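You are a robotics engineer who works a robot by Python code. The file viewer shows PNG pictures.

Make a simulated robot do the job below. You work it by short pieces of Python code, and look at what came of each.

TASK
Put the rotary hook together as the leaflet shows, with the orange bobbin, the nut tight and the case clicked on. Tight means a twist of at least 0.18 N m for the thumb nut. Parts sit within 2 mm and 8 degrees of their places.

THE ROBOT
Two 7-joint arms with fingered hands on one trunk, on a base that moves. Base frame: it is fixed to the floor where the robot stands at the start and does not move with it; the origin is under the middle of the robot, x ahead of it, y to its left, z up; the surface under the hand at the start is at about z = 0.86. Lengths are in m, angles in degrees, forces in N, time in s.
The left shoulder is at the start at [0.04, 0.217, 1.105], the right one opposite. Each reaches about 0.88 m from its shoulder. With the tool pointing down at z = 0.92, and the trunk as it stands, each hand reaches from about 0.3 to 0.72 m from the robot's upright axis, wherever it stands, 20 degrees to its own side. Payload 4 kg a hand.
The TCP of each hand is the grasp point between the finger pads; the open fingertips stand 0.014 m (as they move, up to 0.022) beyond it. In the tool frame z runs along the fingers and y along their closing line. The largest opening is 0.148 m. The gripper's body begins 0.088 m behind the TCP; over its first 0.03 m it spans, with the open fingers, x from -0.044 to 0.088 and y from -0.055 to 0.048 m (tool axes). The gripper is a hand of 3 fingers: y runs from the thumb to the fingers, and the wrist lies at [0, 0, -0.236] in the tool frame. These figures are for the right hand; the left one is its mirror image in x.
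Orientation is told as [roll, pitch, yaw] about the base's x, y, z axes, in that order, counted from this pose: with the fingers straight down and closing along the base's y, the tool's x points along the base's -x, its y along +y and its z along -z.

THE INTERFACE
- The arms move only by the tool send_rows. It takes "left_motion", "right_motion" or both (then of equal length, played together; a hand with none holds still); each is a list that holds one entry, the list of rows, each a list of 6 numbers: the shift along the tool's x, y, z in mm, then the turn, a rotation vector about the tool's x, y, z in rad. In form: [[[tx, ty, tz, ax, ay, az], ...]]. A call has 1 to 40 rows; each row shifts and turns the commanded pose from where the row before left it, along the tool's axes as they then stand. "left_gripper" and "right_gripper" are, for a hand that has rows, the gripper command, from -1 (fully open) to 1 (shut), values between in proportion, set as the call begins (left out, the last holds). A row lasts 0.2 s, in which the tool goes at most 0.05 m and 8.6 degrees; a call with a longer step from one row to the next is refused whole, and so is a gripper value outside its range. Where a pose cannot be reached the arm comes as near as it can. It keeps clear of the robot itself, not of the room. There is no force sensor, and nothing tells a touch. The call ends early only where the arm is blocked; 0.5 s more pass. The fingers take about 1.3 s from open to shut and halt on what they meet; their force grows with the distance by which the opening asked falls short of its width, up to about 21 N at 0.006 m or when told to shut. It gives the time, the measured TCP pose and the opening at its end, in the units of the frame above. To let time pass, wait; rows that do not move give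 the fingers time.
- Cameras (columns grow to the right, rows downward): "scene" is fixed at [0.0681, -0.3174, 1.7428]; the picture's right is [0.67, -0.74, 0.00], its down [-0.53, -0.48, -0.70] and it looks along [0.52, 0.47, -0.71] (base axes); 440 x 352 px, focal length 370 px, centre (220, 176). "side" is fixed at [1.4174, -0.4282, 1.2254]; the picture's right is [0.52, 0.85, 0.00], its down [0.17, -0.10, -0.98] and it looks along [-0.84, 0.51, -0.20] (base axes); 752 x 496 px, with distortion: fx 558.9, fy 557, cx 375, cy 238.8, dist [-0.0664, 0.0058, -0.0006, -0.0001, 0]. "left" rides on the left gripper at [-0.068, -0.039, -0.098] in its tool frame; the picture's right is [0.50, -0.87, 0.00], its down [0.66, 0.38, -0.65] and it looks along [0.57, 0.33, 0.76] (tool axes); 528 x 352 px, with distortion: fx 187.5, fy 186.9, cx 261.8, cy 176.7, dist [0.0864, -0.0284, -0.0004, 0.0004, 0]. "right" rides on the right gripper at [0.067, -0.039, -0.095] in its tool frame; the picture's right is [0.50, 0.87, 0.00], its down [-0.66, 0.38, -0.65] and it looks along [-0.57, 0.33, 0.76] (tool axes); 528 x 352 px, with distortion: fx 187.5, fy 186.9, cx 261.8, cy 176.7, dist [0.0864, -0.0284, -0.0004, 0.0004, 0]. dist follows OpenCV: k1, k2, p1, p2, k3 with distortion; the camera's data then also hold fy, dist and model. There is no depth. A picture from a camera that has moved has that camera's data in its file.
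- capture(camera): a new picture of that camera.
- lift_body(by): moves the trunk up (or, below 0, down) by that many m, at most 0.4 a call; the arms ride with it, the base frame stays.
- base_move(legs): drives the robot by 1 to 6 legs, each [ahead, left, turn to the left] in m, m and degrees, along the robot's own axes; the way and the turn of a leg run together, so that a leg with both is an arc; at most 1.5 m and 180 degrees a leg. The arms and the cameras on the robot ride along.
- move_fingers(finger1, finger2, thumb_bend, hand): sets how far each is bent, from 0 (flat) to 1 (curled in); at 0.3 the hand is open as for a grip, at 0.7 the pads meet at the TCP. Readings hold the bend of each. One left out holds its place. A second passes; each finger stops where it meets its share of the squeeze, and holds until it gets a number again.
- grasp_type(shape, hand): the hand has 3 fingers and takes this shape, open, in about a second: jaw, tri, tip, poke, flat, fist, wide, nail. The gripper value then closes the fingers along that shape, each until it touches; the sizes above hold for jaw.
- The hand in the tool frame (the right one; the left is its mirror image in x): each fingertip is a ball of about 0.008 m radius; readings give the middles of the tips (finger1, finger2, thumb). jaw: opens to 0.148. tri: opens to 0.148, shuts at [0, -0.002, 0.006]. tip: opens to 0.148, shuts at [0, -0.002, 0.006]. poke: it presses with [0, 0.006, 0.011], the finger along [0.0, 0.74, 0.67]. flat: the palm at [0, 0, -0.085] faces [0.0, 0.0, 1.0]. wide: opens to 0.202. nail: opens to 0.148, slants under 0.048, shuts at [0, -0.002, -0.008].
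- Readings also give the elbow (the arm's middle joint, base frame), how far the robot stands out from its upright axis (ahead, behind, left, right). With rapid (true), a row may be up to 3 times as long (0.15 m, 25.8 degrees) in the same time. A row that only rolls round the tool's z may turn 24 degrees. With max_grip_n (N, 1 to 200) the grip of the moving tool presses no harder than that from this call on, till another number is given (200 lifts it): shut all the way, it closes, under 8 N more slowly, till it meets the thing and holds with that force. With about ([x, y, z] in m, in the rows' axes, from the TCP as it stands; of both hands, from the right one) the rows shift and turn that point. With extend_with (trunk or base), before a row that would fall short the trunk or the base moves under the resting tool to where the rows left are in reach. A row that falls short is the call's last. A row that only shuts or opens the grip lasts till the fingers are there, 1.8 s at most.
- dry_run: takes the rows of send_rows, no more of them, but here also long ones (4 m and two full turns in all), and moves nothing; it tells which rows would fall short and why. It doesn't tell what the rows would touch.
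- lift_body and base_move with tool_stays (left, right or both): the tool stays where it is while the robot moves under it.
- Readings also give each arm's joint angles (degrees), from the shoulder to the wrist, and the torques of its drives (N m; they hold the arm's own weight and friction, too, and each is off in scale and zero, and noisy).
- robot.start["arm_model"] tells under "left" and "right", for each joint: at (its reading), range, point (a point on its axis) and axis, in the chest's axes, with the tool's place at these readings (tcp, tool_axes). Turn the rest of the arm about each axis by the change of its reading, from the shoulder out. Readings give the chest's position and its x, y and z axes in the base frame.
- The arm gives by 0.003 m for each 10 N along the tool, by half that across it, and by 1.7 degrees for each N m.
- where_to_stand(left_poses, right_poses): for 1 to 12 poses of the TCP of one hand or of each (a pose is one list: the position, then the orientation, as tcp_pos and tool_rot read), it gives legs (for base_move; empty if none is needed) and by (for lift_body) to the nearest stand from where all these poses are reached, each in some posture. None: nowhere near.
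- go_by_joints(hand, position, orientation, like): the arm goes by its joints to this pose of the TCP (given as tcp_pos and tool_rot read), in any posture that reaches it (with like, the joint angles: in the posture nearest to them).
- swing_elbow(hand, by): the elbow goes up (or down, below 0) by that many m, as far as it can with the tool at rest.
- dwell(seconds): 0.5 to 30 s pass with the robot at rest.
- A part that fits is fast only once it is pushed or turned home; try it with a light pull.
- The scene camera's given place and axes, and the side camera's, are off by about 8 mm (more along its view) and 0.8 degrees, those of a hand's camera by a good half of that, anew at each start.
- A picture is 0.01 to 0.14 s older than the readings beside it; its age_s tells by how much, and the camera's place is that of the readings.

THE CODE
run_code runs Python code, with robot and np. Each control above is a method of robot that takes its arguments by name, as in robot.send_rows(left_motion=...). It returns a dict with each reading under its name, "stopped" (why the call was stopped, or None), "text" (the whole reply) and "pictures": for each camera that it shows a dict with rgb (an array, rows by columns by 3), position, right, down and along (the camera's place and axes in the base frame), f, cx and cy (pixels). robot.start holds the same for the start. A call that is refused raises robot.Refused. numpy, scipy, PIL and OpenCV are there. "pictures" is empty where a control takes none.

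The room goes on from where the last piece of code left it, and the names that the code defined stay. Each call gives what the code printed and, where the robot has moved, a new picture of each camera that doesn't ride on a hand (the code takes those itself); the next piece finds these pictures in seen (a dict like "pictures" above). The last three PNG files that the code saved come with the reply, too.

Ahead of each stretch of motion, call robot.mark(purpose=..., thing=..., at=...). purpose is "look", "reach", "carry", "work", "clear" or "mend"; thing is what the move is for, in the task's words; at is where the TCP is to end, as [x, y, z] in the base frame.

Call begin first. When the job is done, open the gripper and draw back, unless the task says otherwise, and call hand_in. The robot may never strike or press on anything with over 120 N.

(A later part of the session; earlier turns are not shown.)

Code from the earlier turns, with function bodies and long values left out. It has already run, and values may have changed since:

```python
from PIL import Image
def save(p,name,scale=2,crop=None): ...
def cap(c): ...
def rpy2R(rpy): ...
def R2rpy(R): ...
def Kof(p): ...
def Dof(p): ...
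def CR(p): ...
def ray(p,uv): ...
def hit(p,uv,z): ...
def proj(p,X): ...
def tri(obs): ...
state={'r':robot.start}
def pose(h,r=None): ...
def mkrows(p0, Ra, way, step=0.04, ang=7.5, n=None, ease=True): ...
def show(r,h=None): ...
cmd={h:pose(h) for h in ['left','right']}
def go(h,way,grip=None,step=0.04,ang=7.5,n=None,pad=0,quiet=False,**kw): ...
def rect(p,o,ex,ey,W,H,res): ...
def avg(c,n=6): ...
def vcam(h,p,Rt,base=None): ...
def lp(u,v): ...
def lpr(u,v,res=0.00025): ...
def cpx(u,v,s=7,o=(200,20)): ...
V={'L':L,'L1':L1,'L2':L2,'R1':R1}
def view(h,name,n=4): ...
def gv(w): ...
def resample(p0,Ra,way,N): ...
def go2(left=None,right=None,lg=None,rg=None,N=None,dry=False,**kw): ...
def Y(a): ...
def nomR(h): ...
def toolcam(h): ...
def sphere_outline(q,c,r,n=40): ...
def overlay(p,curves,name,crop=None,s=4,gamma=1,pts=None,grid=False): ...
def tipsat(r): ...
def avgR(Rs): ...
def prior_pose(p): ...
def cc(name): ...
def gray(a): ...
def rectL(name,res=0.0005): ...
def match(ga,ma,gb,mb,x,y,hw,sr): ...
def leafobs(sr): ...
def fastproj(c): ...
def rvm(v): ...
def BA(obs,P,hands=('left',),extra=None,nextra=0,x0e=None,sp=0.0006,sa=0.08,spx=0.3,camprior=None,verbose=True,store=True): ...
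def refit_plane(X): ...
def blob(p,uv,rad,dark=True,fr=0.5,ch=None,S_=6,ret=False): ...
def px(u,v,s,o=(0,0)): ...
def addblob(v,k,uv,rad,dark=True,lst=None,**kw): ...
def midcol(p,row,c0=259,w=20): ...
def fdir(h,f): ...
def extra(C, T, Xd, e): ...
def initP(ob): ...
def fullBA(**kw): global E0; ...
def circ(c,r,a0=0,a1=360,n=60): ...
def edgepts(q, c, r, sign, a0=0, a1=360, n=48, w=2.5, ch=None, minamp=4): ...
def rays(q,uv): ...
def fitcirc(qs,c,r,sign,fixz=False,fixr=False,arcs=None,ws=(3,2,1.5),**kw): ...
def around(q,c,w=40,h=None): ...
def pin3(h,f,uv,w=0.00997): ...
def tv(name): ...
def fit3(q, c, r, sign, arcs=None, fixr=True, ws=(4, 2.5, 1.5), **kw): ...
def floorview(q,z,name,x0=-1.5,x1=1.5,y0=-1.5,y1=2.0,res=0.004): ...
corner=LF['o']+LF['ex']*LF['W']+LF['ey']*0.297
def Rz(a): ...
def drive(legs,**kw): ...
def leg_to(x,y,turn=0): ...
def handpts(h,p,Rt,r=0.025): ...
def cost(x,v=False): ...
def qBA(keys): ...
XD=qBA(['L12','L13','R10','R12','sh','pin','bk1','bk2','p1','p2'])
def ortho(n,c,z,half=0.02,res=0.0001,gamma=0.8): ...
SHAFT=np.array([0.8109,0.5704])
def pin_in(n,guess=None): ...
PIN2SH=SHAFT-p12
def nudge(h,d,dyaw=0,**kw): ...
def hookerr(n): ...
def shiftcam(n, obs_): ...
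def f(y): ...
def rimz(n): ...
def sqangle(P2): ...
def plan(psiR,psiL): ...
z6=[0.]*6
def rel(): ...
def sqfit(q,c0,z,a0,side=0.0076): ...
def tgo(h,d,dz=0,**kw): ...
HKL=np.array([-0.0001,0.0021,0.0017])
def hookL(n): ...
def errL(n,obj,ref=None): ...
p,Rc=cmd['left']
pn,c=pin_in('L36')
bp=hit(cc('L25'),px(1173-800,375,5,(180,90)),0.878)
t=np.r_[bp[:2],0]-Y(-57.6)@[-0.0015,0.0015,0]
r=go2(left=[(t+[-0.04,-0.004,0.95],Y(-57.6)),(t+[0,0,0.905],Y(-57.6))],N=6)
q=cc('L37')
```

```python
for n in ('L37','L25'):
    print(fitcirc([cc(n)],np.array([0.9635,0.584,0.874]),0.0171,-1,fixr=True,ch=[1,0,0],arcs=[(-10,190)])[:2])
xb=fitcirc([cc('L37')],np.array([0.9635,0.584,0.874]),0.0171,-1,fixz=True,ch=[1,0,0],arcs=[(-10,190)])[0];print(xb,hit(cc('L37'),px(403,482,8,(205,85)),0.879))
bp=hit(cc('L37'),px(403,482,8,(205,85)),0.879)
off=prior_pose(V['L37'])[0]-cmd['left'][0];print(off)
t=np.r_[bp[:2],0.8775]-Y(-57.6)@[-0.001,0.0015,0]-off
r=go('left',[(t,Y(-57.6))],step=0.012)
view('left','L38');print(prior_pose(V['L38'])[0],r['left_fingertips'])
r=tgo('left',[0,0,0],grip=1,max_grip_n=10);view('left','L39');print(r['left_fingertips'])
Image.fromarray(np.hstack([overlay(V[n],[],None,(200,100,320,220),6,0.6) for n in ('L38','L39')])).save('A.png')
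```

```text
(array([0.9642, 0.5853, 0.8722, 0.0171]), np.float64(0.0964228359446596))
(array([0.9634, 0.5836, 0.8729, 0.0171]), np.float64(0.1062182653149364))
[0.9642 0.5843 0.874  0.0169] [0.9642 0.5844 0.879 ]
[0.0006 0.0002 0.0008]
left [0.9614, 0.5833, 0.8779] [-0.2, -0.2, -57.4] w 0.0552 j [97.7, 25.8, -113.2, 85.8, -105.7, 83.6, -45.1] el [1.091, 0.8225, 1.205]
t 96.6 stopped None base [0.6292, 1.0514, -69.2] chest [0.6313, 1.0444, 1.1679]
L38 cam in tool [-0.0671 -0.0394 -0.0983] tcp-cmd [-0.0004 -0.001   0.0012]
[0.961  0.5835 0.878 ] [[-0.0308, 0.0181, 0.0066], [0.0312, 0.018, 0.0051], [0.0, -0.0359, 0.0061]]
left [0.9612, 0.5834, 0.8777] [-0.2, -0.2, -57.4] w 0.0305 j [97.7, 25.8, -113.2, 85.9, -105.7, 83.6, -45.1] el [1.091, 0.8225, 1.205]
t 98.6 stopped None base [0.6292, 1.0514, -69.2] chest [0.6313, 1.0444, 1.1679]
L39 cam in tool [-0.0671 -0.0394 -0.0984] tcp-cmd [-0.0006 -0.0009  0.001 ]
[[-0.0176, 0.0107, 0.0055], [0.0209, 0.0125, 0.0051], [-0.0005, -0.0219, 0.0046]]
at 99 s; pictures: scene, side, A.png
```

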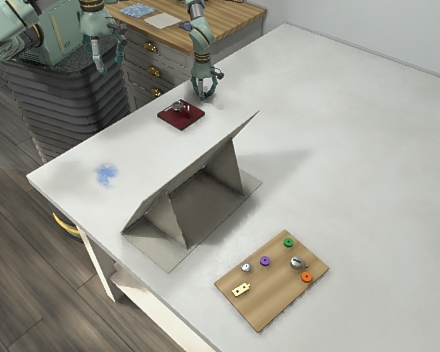

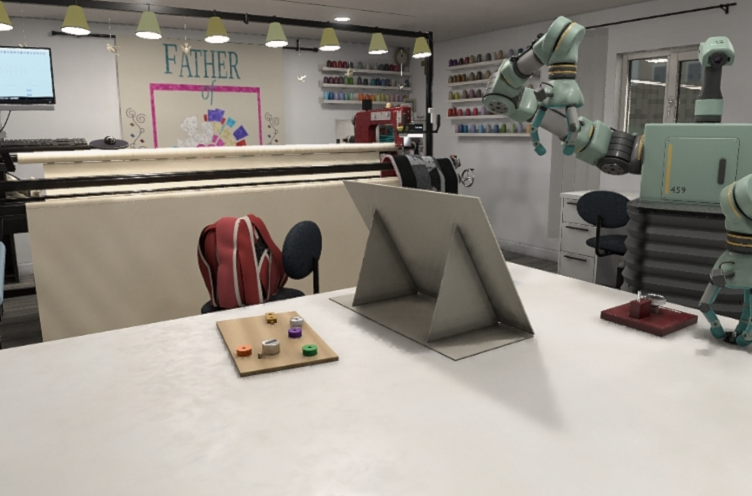

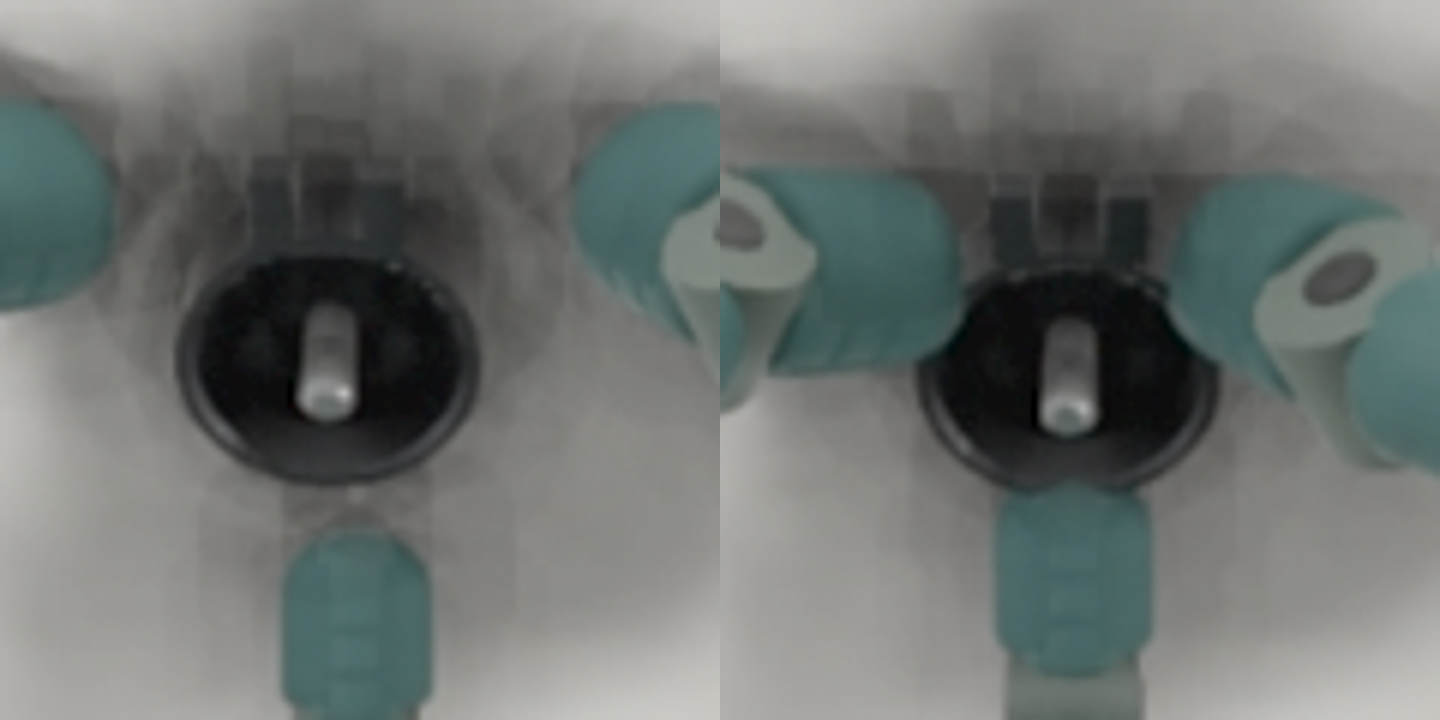

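```python
robot.mark(purpose='carry',thing='basket',at=[0.811,0.57,0.92])
r=nudge('left',[0,0,0.025],step=0.008);view('left','L40');print(r['left_fingertips'])
def basketL(n,z=0.0048):
    return fitcirc([tv(n)],np.array([0.002,0.001,z]),0.017,-1,fixz=True,ch=[1,0,0],arcs=[(-35,10),(50,95)],ws=(3,2,1.5))[:2]
print(basketL('L39'),basketL('L40'))
if r['left_grip_width']>0.026:
    t=np.r_[SHAFT,0]-Y(-57.6)@[0.0018,0.0008,0]
    r=go2(left=[([0.93,0.582,0.95],Y(-57.6)),(t+[0.02,0.002,0.965],Y(-57.6)),(t+[0,0,0.96],Y(-57.6))],N=7)
    view('left','L41');print(r['left_fingertips'])
    overlay(V['L41'],[],'B.png',(200,20,320,200),6,0.7)
Image.fromarray(np.hstack([overlay(V[n],[],None,(200,100,320,220),6,0.6) for n in ('L39','L40')])).save('A.png')
```

```text
left [0.9613, 0.5842, 0.9016] [-0.2, -0.2, -57.4] w 0.0304 j [100.3, 26.2, -112.8, 86.6, -104.5, 85.8, -46.2] el [1.0955, 0.8228, 1.2165]
t 99.9 stopped None base [0.6292, 1.0514, -69.2] chest [0.6313, 1.0444, 1.1679]
L40 cam in tool [-0.0676 -0.0393 -0.0986] tcp-cmd [-0.0005 -0.0001 -0.0001]
[[-0.0176, 0.0107, 0.0055], [0.0217, 0.012, 0.0048], [-0.0005, -0.0219, 0.0046]]
(array([0.0024, 0.0014, 0.0048, 0.0171]), np.float64(0.027979723923892964)) (array([0.0025, 0.0014, 0.0048, 0.017 ]), np.float64(0.03861316557069826))
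left [0.8106, 0.5694, 0.9589] [-0.1, -0.2, -57.4] w 0.0303 j [104.8, 9.7, -107.1, 85.5, -101.6, 91.7, -33.6] el [1.0048, 0.7722, 1.2538]
right [0.555, 0.5629, 1.1895] [-0.3, -0.2, 72.0] w 0.0543 j [124.9, 45.0, -91.0, 100.7, -112.7, 137.5, -43.1] el [0.3009, 0.6353, 1.3297]
t 101.8 stopped None base [0.6292, 1.0514, -69.2] chest [0.6297, 1.0441, 1.1682]
L41 cam in tool [-0.0673 -0.0397 -0.0994] tcp-cmd [-0.0006  0.0009 -0.0011]
[[-0.0187, 0.0106, 0.0058], [0.0209, 0.0131, 0.005], [-0.0005, -0.0219, 0.0046]]
at 102 s; pictures: scene, side, B.png, A.png
```

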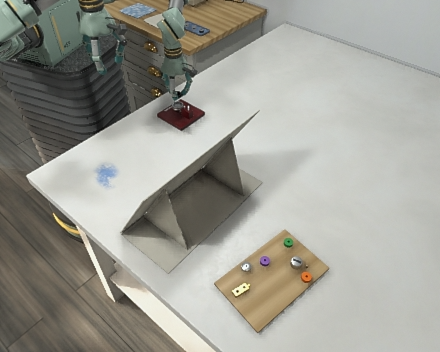

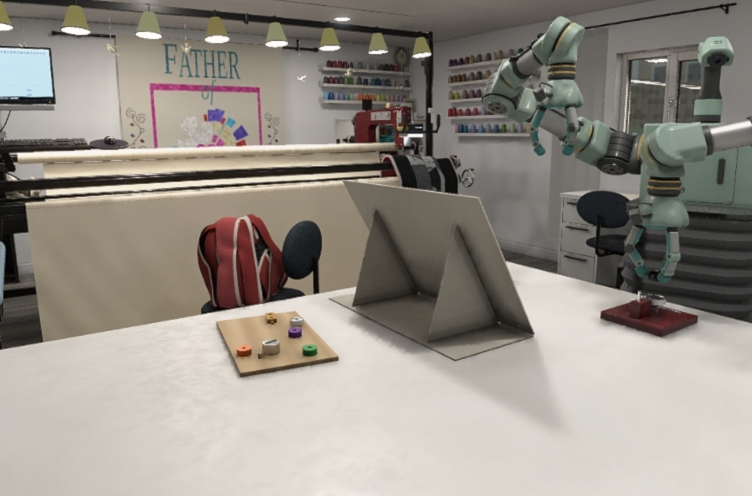

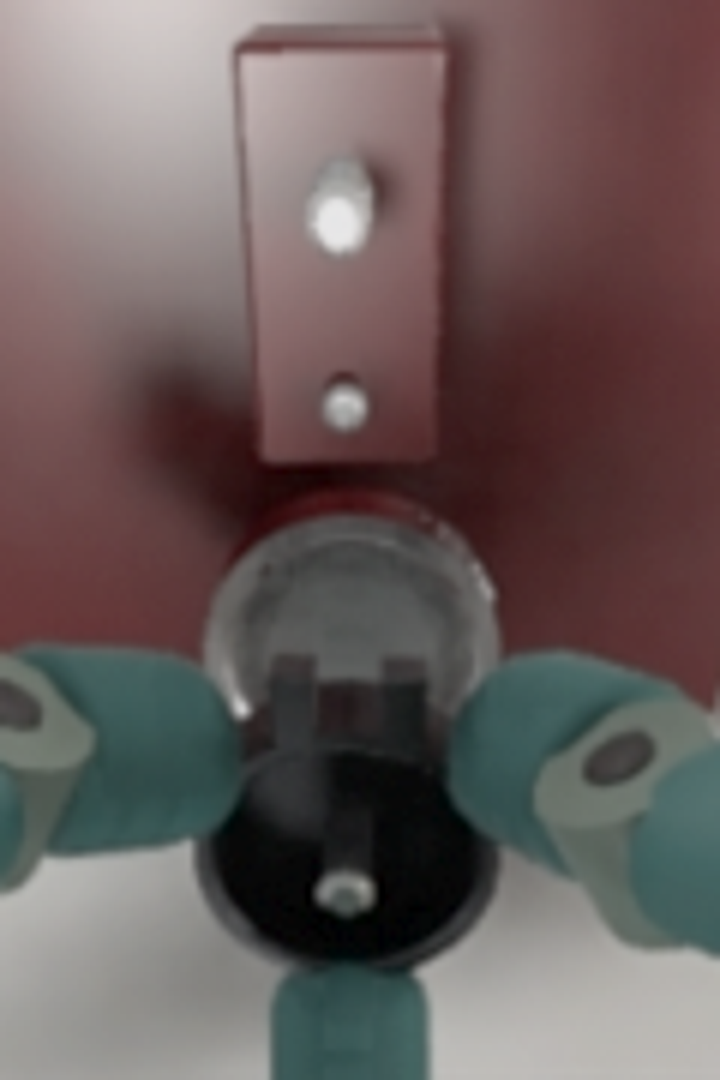

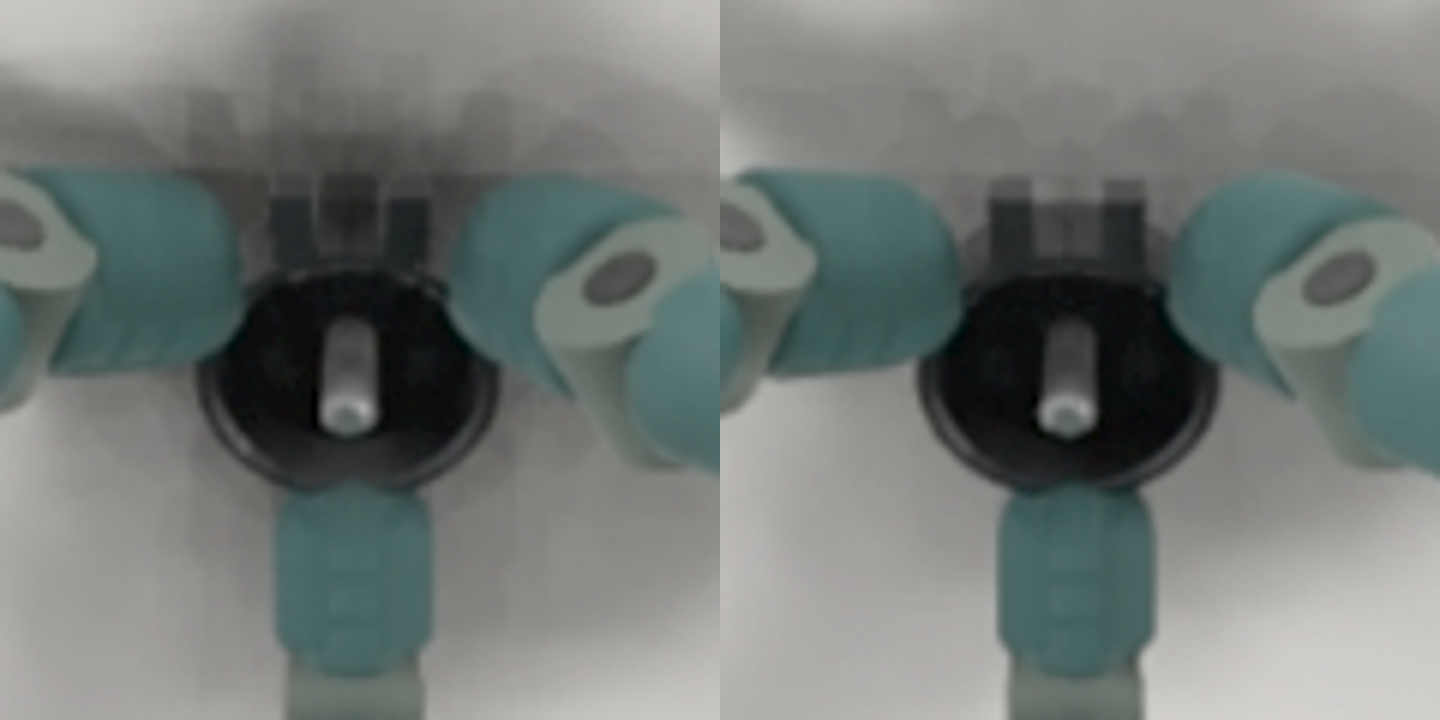

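```python
q=tv('L40');fa,fb=[hit(q,px(u-720,199,6,(200,100)),0.0048) for u in (1011,1123)];bc=basketL('L40')[0][:3]
d1=(fa+fb)/2-bc;d2=fb-fa;print(d1*1e3,np.degrees(np.arctan2(d1[1],d1[0])),np.degrees(np.arctan2(d2[1],d2[0])))
print(basketL('L41'))
BKL=np.array([0.00215,0.0010,0.0168])
e=errL('L41',BKL)
pp,RR=prior_pose(V['L41']);w=RR@d1;faz=np.degrees(np.arctan2(w[1],w[0]));print('fork az',faz)
q=cc('L41');f1,f2=hit(q,px(238,50,6,(200,20)),0.909),hit(q,px(445,50,6,(200,20)),0.909);n1,n2=hit(q,px(262,462,6,(200,20)),0.909),hit(q,px(436,461,6,(200,20)),0.909)
dd=(f1+f2-n1-n2)/2;print('block az',np.degrees(np.arctan2(dd[1],dd[0])),f1,f2,n1,n2)
r=nudge('left',[-e[0],-e[1],-0.030],-87.4-faz,step=0.01)
view('left','L42');e=errL('L42',BKL);print(basketL('L42'))
q=cc('L42');overlay(q,[pin_in('L42')[1],proj(q,circ(np.r_[pin_in('L42')[0]+PIN2SH,0.909],0.021))],'A.png',(205,70,315,200),8,0.7)
```

```text
[-20.4143 -12.1078  -0.    ] -149.32763214078474 -59.56482565626109
(array([0.0018, 0.0012, 0.0048, 0.0174]), np.float64(0.05761789658315976))
L41 tcp [0.8102 0.5695 0.9596] [ -0.08  -0.22 -57.41] err mm [-0.7415  1.0803] by readings [-1.0097  1.3804]
fork az -88.0782742126576
block az -87.51193724148786 [0.8234 0.5044 0.909 ] [0.8027 0.5036 0.909 ] [0.8223 0.5433 0.909 ] [0.8005 0.5423 0.909 ]
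left [0.8109, 0.5677, 0.9317] [-0.1, -0.1, -57.0] w 0.0303 j [101.8, 9.4, -108.2, 85.2, -103.3, 89.3, -31.7] el [1.0019, 0.7633, 1.2385]
t 103.1 stopped None base [0.6292, 1.0514, -69.2] chest [0.6301, 1.0442, 1.1682]
L42 cam in tool [-0.0671 -0.0381 -0.0981] tcp-cmd [-0.001   0.0003  0.0017]
L42 tcp [0.811  0.5683 0.9318] [ -0.09  -0.1  -57.02] err mm [-0.4205 -0.6177] by readings [-0.1891  0.2467]
(array([0.0049, 0.0012, 0.0048, 0.0146]), np.float64(0.1528394637518442))
at 103 s; pictures: scene, side, A.png
```

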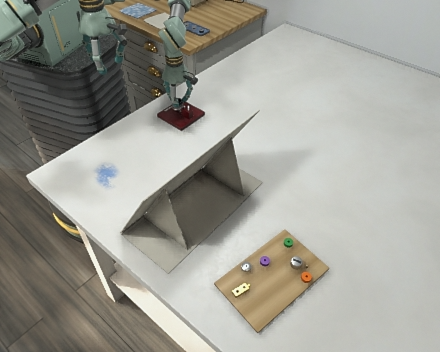

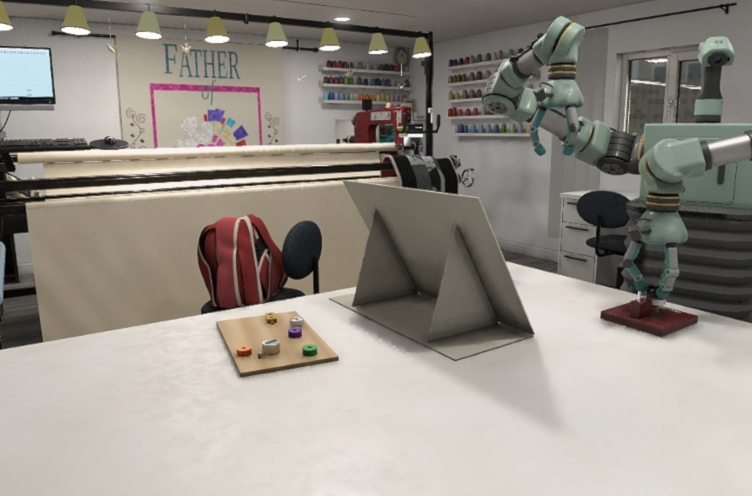

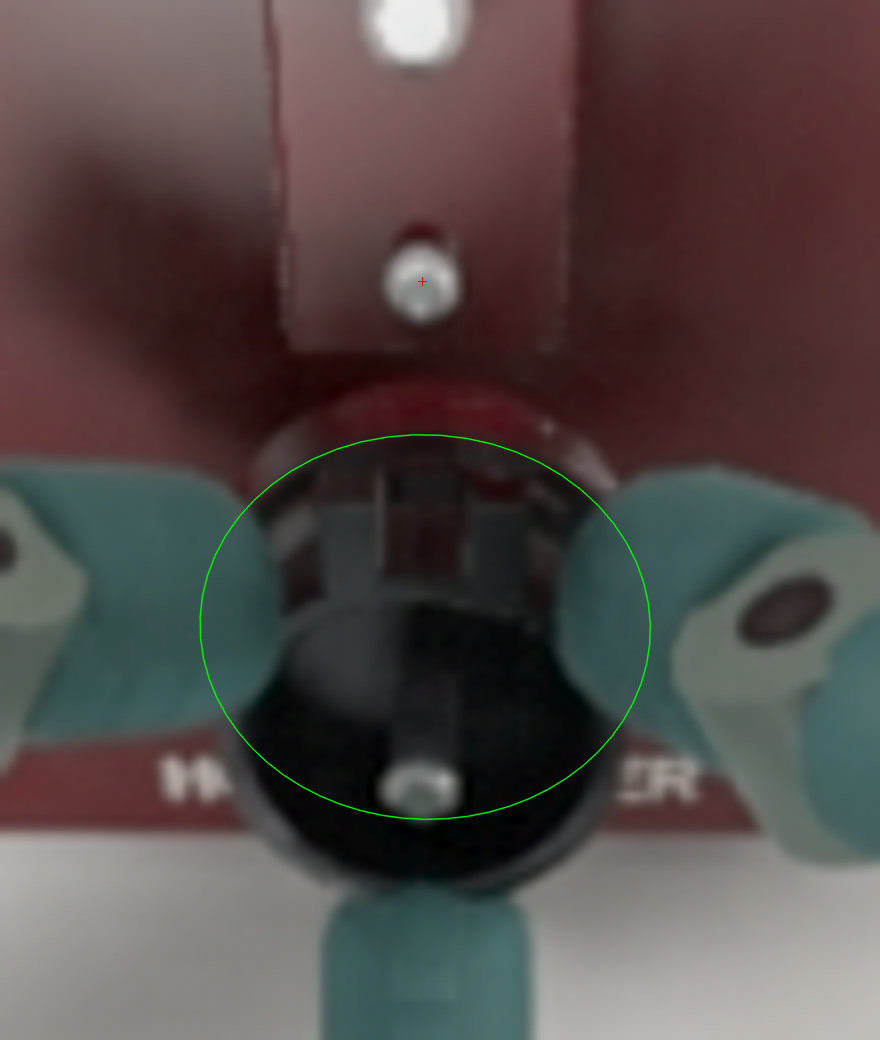

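```python
p,Rc=cmd['left']
r=go('left',[(p+[0.0003,0.0004,-0.003],Rc),(p+[0.0003,0.0004,-0.0085],Rc)],step=0.002)
view('left','L43');e=errL('L43',BKL);print(r['left_fingertips'])
Image.fromarray(np.hstack([overlay(V[n],[],None,(205,80,315,200),7,0.6) for n in ('L42','L43')])).save('A.png');save(avg('side'),'D.png',10,(610,260,700,330))
```

```text
left [0.8104, 0.5665, 0.9235] [-0.2, -0.1, -57.0] w 0.0298 j [101.0, 9.4, -108.5, 85.2, -103.8, 88.6, -31.4] el [1.0068, 0.7648, 1.2318]
t 104.5 stopped None base [0.6292, 1.0514, -69.2] chest [0.6301, 1.0442, 1.1682]
L43 cam in tool [-0.068  -0.038  -0.0968] tcp-cmd [-0.0018 -0.0013  0.002 ]
L43 tcp [0.8109 0.5668 0.923 ] [ -0.14  -0.1  -57.  ] err mm [ 0.1401 -0.5156] by readings [-0.375  -1.2746]
[[-0.0186, 0.0114, 0.007], [0.0218, 0.0116, 0.0051], [0.0, -0.022, 0.0059]]
at 104 s; pictures: scene, side, A.png, D.png
```

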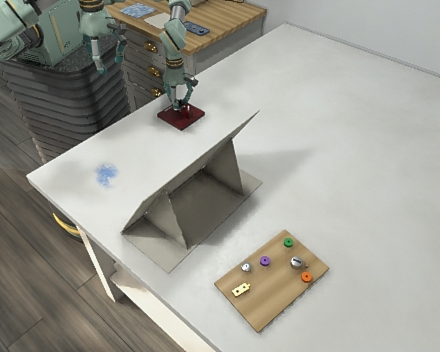

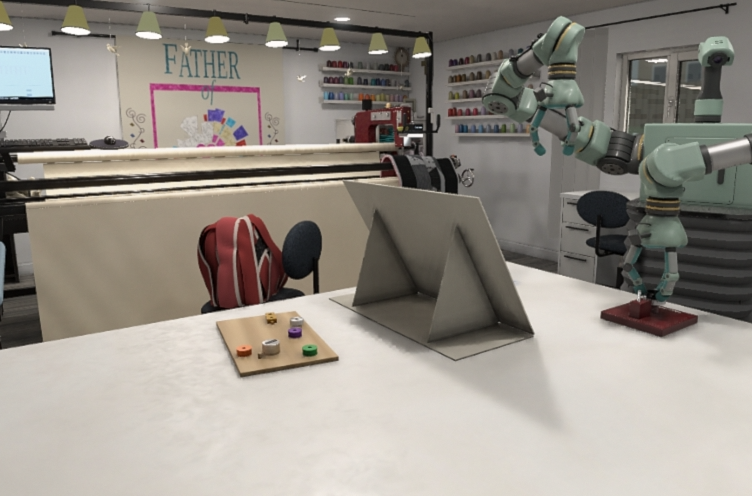

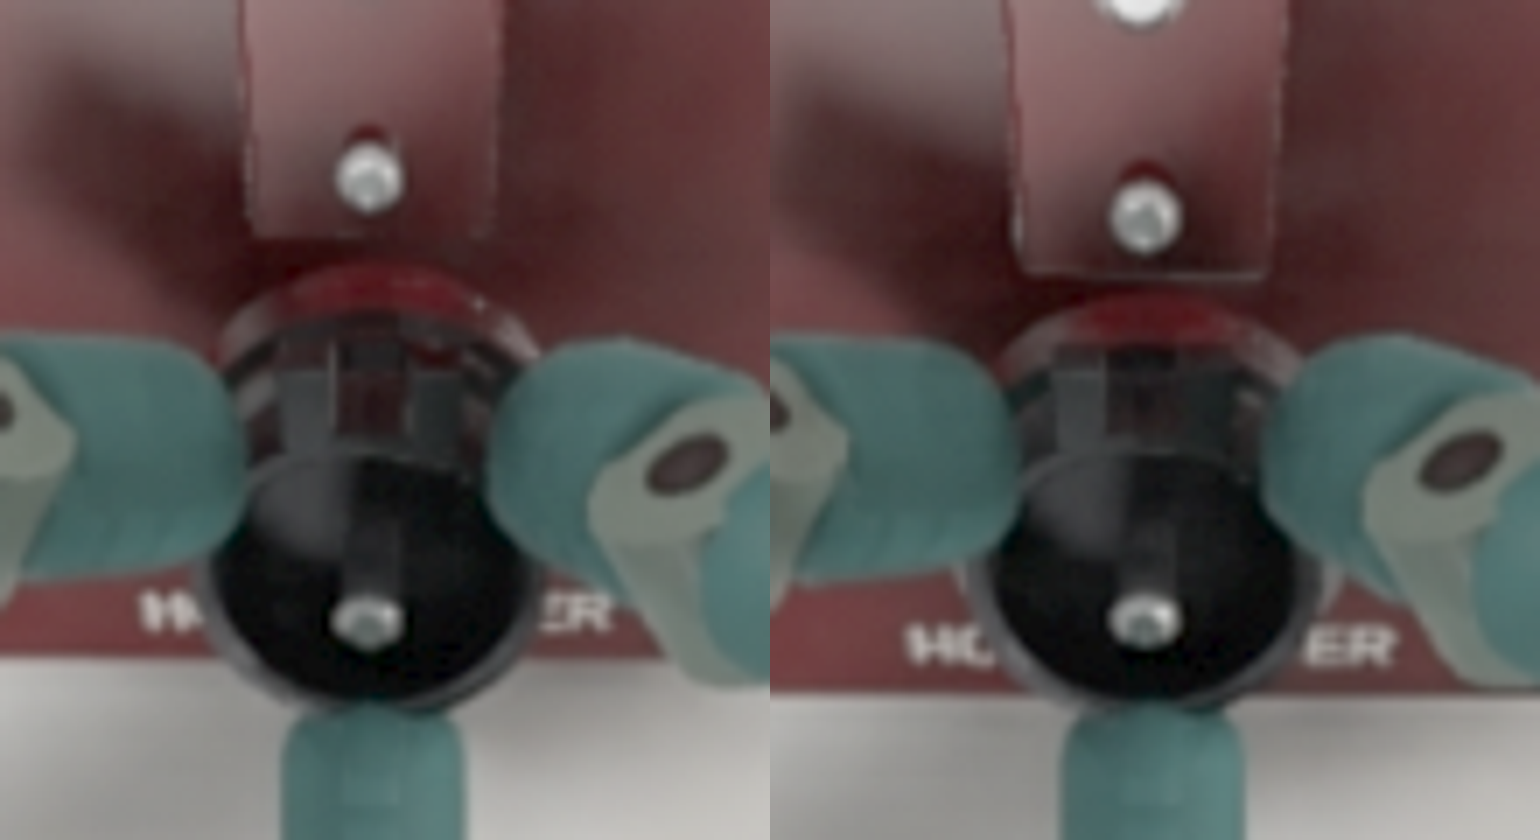

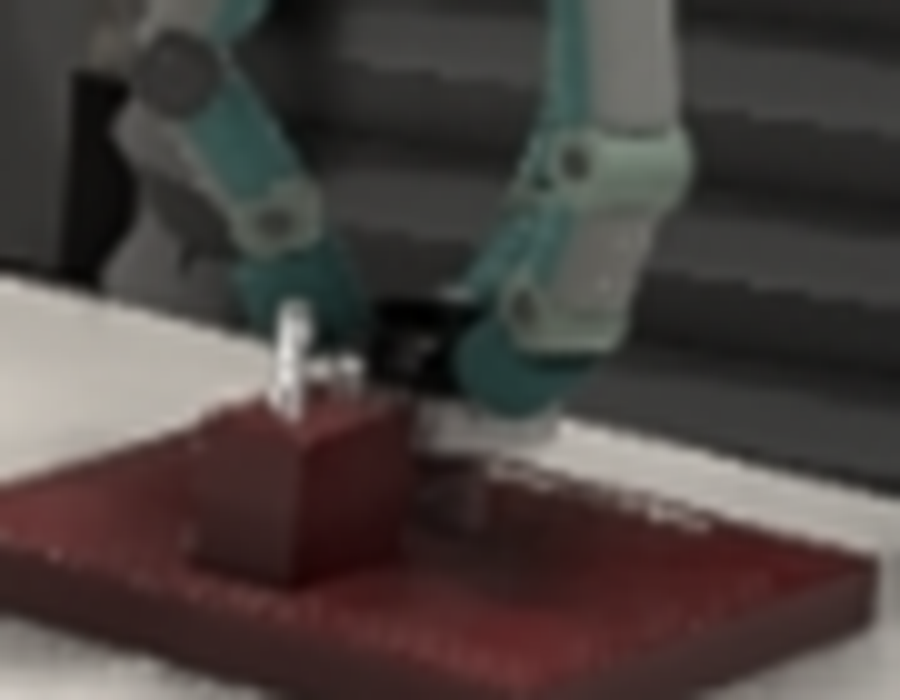

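```python
r=nudge('left',[0,0.0004,-0.001],quiet=True)
robot.mark(purpose='clear',thing='basket',at=[0.811,0.568,0.945])
r=robot.send_rows(left_motion=[[z6]*3+[[0,0,-5,0,0,0],[0,0,-15,0,0,0]]],left_gripper=gv(0.056));state['r']=r;show(r,'left')
cmd['left']=(cmd['left'][0]+[0,0,0.02],cmd['left'][1])
view('left','L44');q=cc('L44');pn,c=pin_in('L44')
overlay(q,[c,proj(q,circ(np.r_[pn+PIN2SH,0.9085],0.021)),proj(q,circ(np.r_[pn+PIN2SH,0.914],0.017))],'A.png',(205,50,315,175),9,0.6);save(avg('side'),'D.png',10,(610,260,700,330))
```

```text
left [0.8117, 0.5671, 0.9429] [-0.2, -0.2, -57.0] w 0.0552 j [102.9, 9.6, -107.8, 85.5, -102.7, 90.1, -32.2] el [1.0035, 0.7688, 1.2415]
t 107.5 stopped None base [0.6292, 1.0514, -69.2] chest [0.63, 1.0444, 1.1682]
L44 cam in tool [-0.0662 -0.0394 -0.0964] tcp-cmd [-0.0005 -0.0011  0.0024]
at 107 s; pictures: scene, side, A.png, D.png
```

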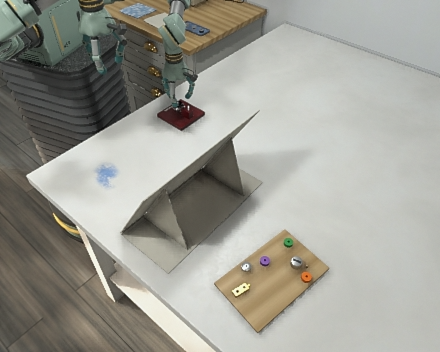

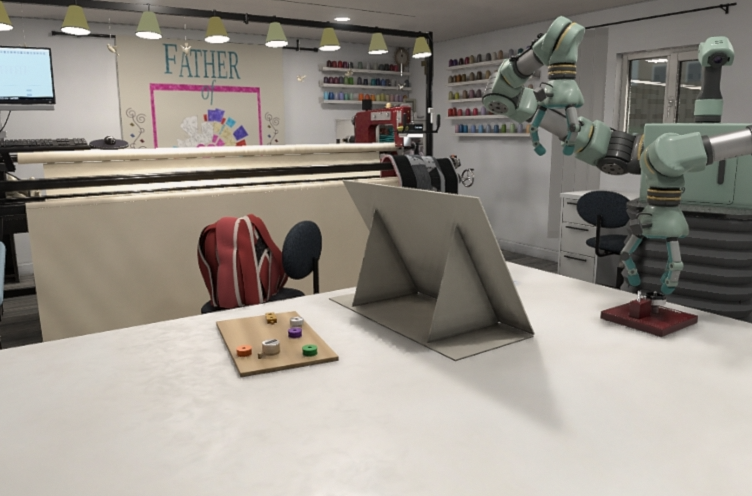

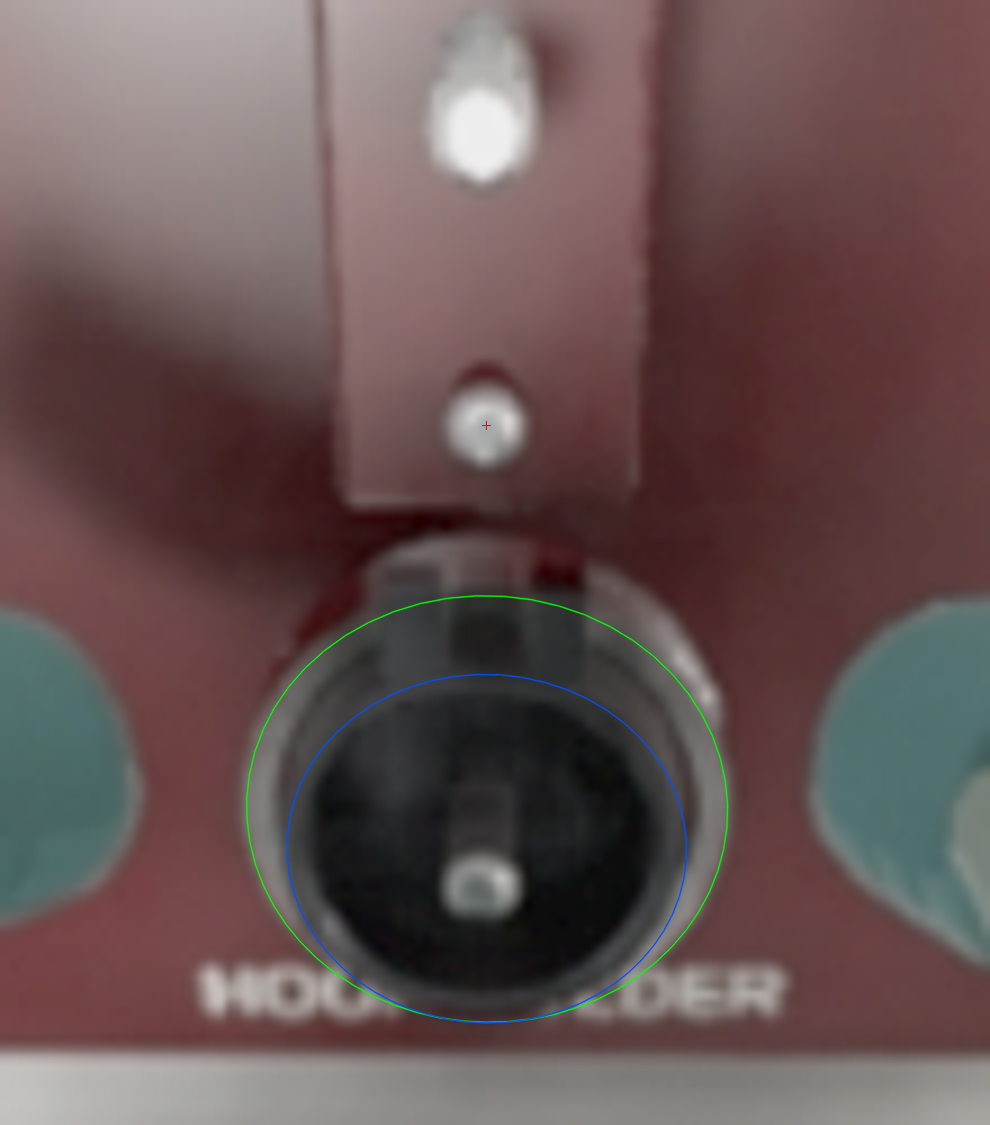

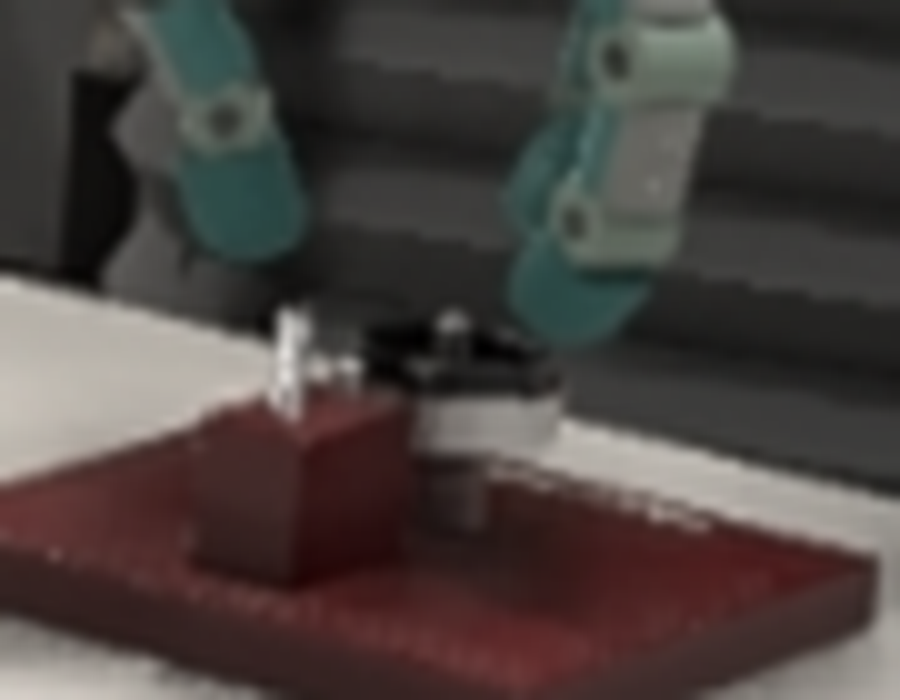

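```python
print('ironing board',tri([(cc('L3'),(313.9,282.9)),(cc('L4'),(326.5,258))]),tri([(cc('L3'),px(640,597,7,(200,180))),(cc('L4'),px(603,463,2))]))
def route(pts):
    bx,by,h=state['r']['robot x, y, heading'];legs=[]
    for x,y,h1 in pts:
        th=np.radians(h1-h);d=(Rz(-h)@[x-bx,y-by,0])[:2]
        M=np.eye(2) if abs(th)<1e-6 else np.array([[np.sin(th),np.cos(th)-1],[1-np.cos(th),np.sin(th)]])/th
        a=np.linalg.solve(M,d);legs.append([float(a[0]),float(a[1]),float(h1-h)]);bx,by,h=x,y,h1
    return legs
def relpos(a,l,z):
    bx,by,h=state['r']['robot x, y, heading'];return np.array([bx,by,z])+Rz(h)@[a,l,0]
robot.mark(purpose='reach',thing='brass finger and thumb nut',at=[0.424,-0.073,0.883])
r=go('left',[(cmd['left'][0]+[0.01,0.005,0.04],Y(-62)),(relpos(0.43,0.245,1.19),Y(-100))],grip=gv(0.042))
view('left','L45')
legs=route([(0.125,1.025,-69.2),(-0.10,0.69,0),(-0.06,-0.28,25)]);print(legs)
```

```text
ironing board (array([ 0.1227, -0.8792,  0.8523]), [array([-0., -0.]), array([0., 0.])]) (array([ 0.1083, -0.6011,  0.8562]), [array([0.3, 0.1]), array([-0.3, -0.1])])
left [1.0103, 0.7374, 1.1908] [-0.2, -0.5, -100.1] w 0.0406 j [139.7, 43.4, -113.3, 100.6, -94.0, 118.5, -108.9] el [1.1344, 0.9919, 1.3786]
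t 110.2 stopped None base [0.6292, 1.0514, -69.2] chest [0.6311, 1.0459, 1.1696]
L45 cam in tool [-0.0664 -0.0391 -0.0983] tcp-cmd [-0.0006  0.001   0.0008]
[[-0.15436553258932786, -0.4807139298464453, 0.0], [0.0053407085525523455, -0.42912604089196726, 69.2], [-0.17225781431100767, -0.9632880654726129, 25.0]]
at 110 s; pictures: scene, side
```

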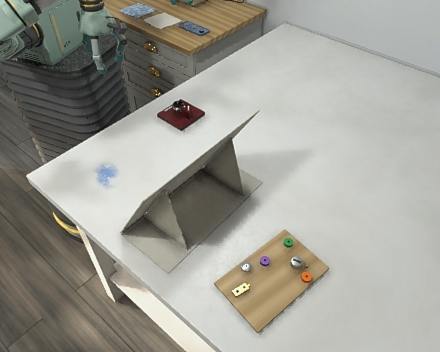

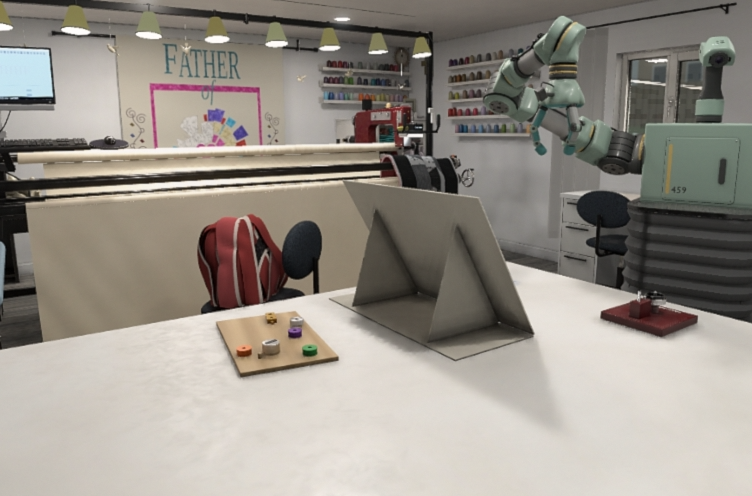

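```python
r=drive(route([(0.125,1.025,-69.2),(-0.10,0.69,0),(-0.08,-0.225,25)]))
view('right','R31');view('left','L46')
q=cc('R31');overlay(q,[proj(q,XD[k]) for k in ['nut','fh1','fh2','orange','purple','green','latch']],'R.png',None,3)
save(avg('side'),'D.png',8,(210,300,345,385))
```

```text
left [0.2044, 0.1714, 1.191] [0.1, -0.3, -6.3] w 0.0406 j [139.7, 43.3, -113.4, 100.5, -94.2, 118.6, -109.0] el [-0.056, 0.2802, 1.3791]
right [0.4053, -0.2714, 1.19] [-0.3, -0.2, 166.0] w 0.0543 j [125.0, 44.9, -91.3, 100.4, -112.7, 137.4, -43.8] el [0.3506, -0.5277, 1.3293]
t 120.5 stopped None base [-0.0806, -0.2292, 24.3] chest [-0.0806, -0.2265, 1.1696]
R31 cam in tool [ 0.0668 -0.0387 -0.0968] tcp-cmd [0. 0. 0.]
L46 cam in tool [-0.0667 -0.0388 -0.0994] tcp-cmd [0. 0. 0.]
at 121 s; pictures: scene, side, R.png, D.png
```

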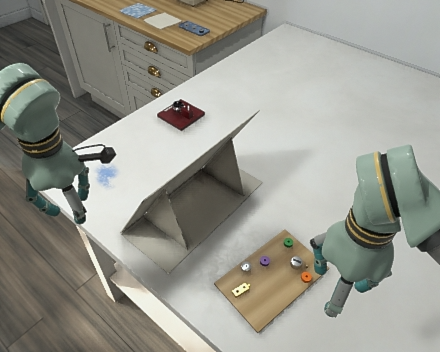

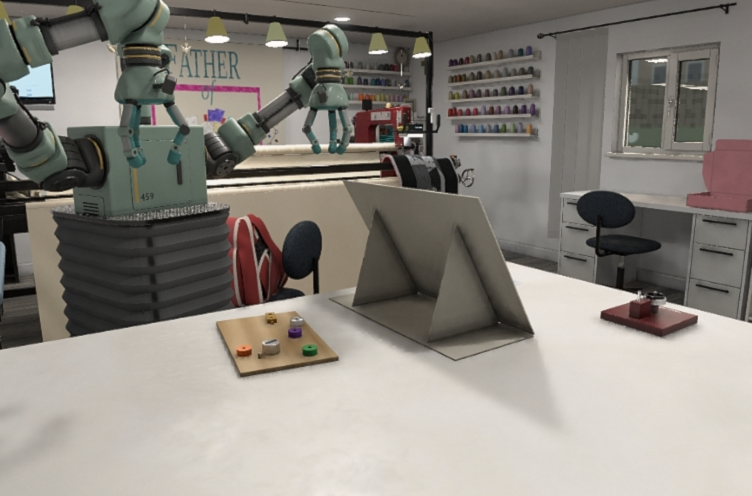

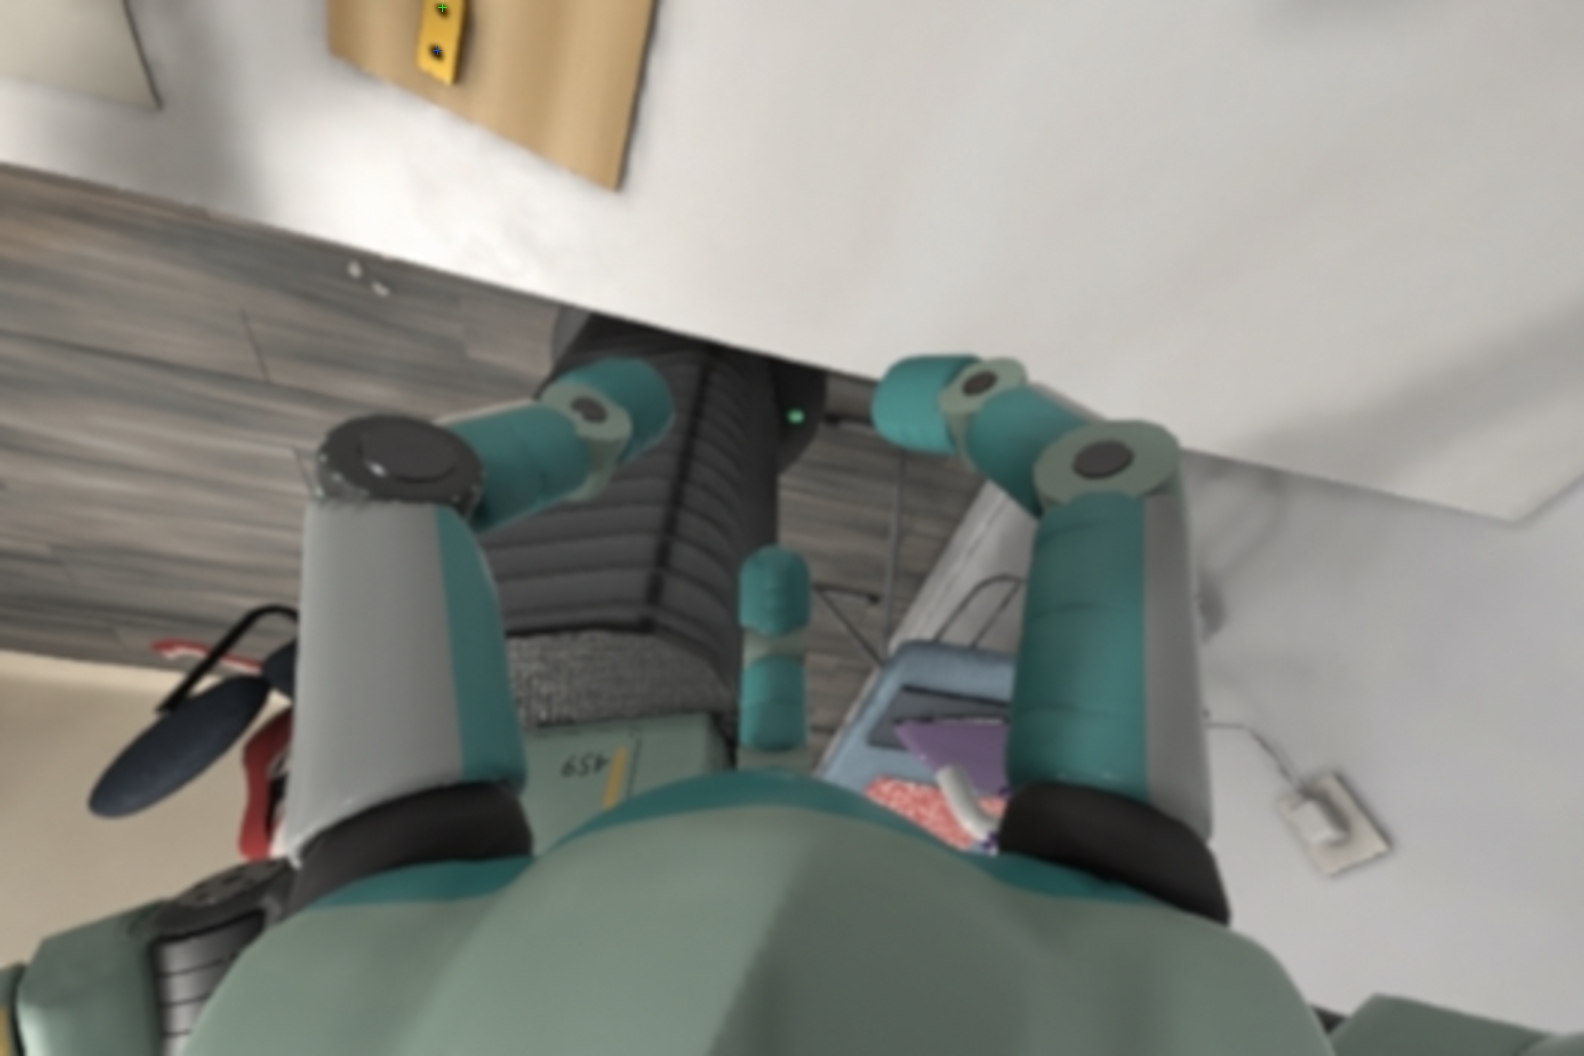

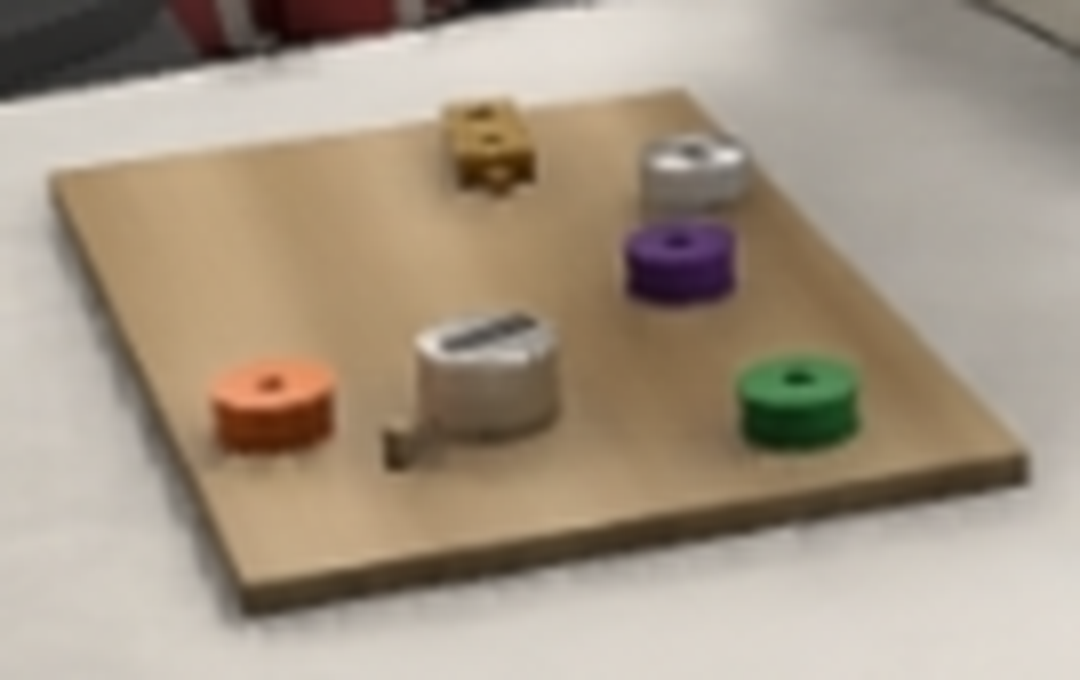

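```python
bc=(XD['fh1']+XD['fh2'])/2;t=np.r_[bc[:2],0]+Y(-13.9)@[0,0.006,0]
mv=dict(left=[([0.27,0.01,1.165],Y(-10)),(t+[-0.015,0,1.04],Y(-13.9)),(t+[0,0,0.985],Y(-13.9))]);go2(**mv,dry=True)
robot.mark(purpose='reach',thing='brass finger',at=[float(t[0]),float(t[1]),0.883])
r=go2(**mv,N=12);print(np.array(r['left_elbow'])-corner)
view('left','L47');q=cc('L47');overlay(q,[proj(q,XD[k]) for k in ['nut','fh1','fh2','purple']],'A.png',(120,0,400,220),5,0.8)
```

```text
11 every row is in reach
left fingertips at the last pose, as now bent (base frame): [[0.453, -0.06, 0.98], [0.404, -0.047, 0.98], [0.418, -0.096, 0.98]]
left [0.4255, -0.0664, 0.9868] [0.0, 0.0, -13.6] w 0.0406 j [106.8, -1.7, -108.0, 69.9, -96.3, 94.8, -89.8] el [0.1989, 0.0979, 1.2635]
right [0.4041, -0.2694, 1.1902] [-0.2, -0.1, 166.1] w 0.0543 j [125.1, 44.9, -91.2, 100.7, -112.6, 137.5, -43.6] el [0.3459, -0.5287, 1.3277]
t 123.5 stopped None base [-0.0808, -0.2287, 24.3] chest [-0.0791, -0.2241, 1.1683]
[-0.1333 -0.0427  0.1445]
L47 cam in tool [-0.0687 -0.0389 -0.0975] tcp-cmd [-0.0004  0.0011  0.0018]
at 123 s; pictures: scene, side, A.png
```

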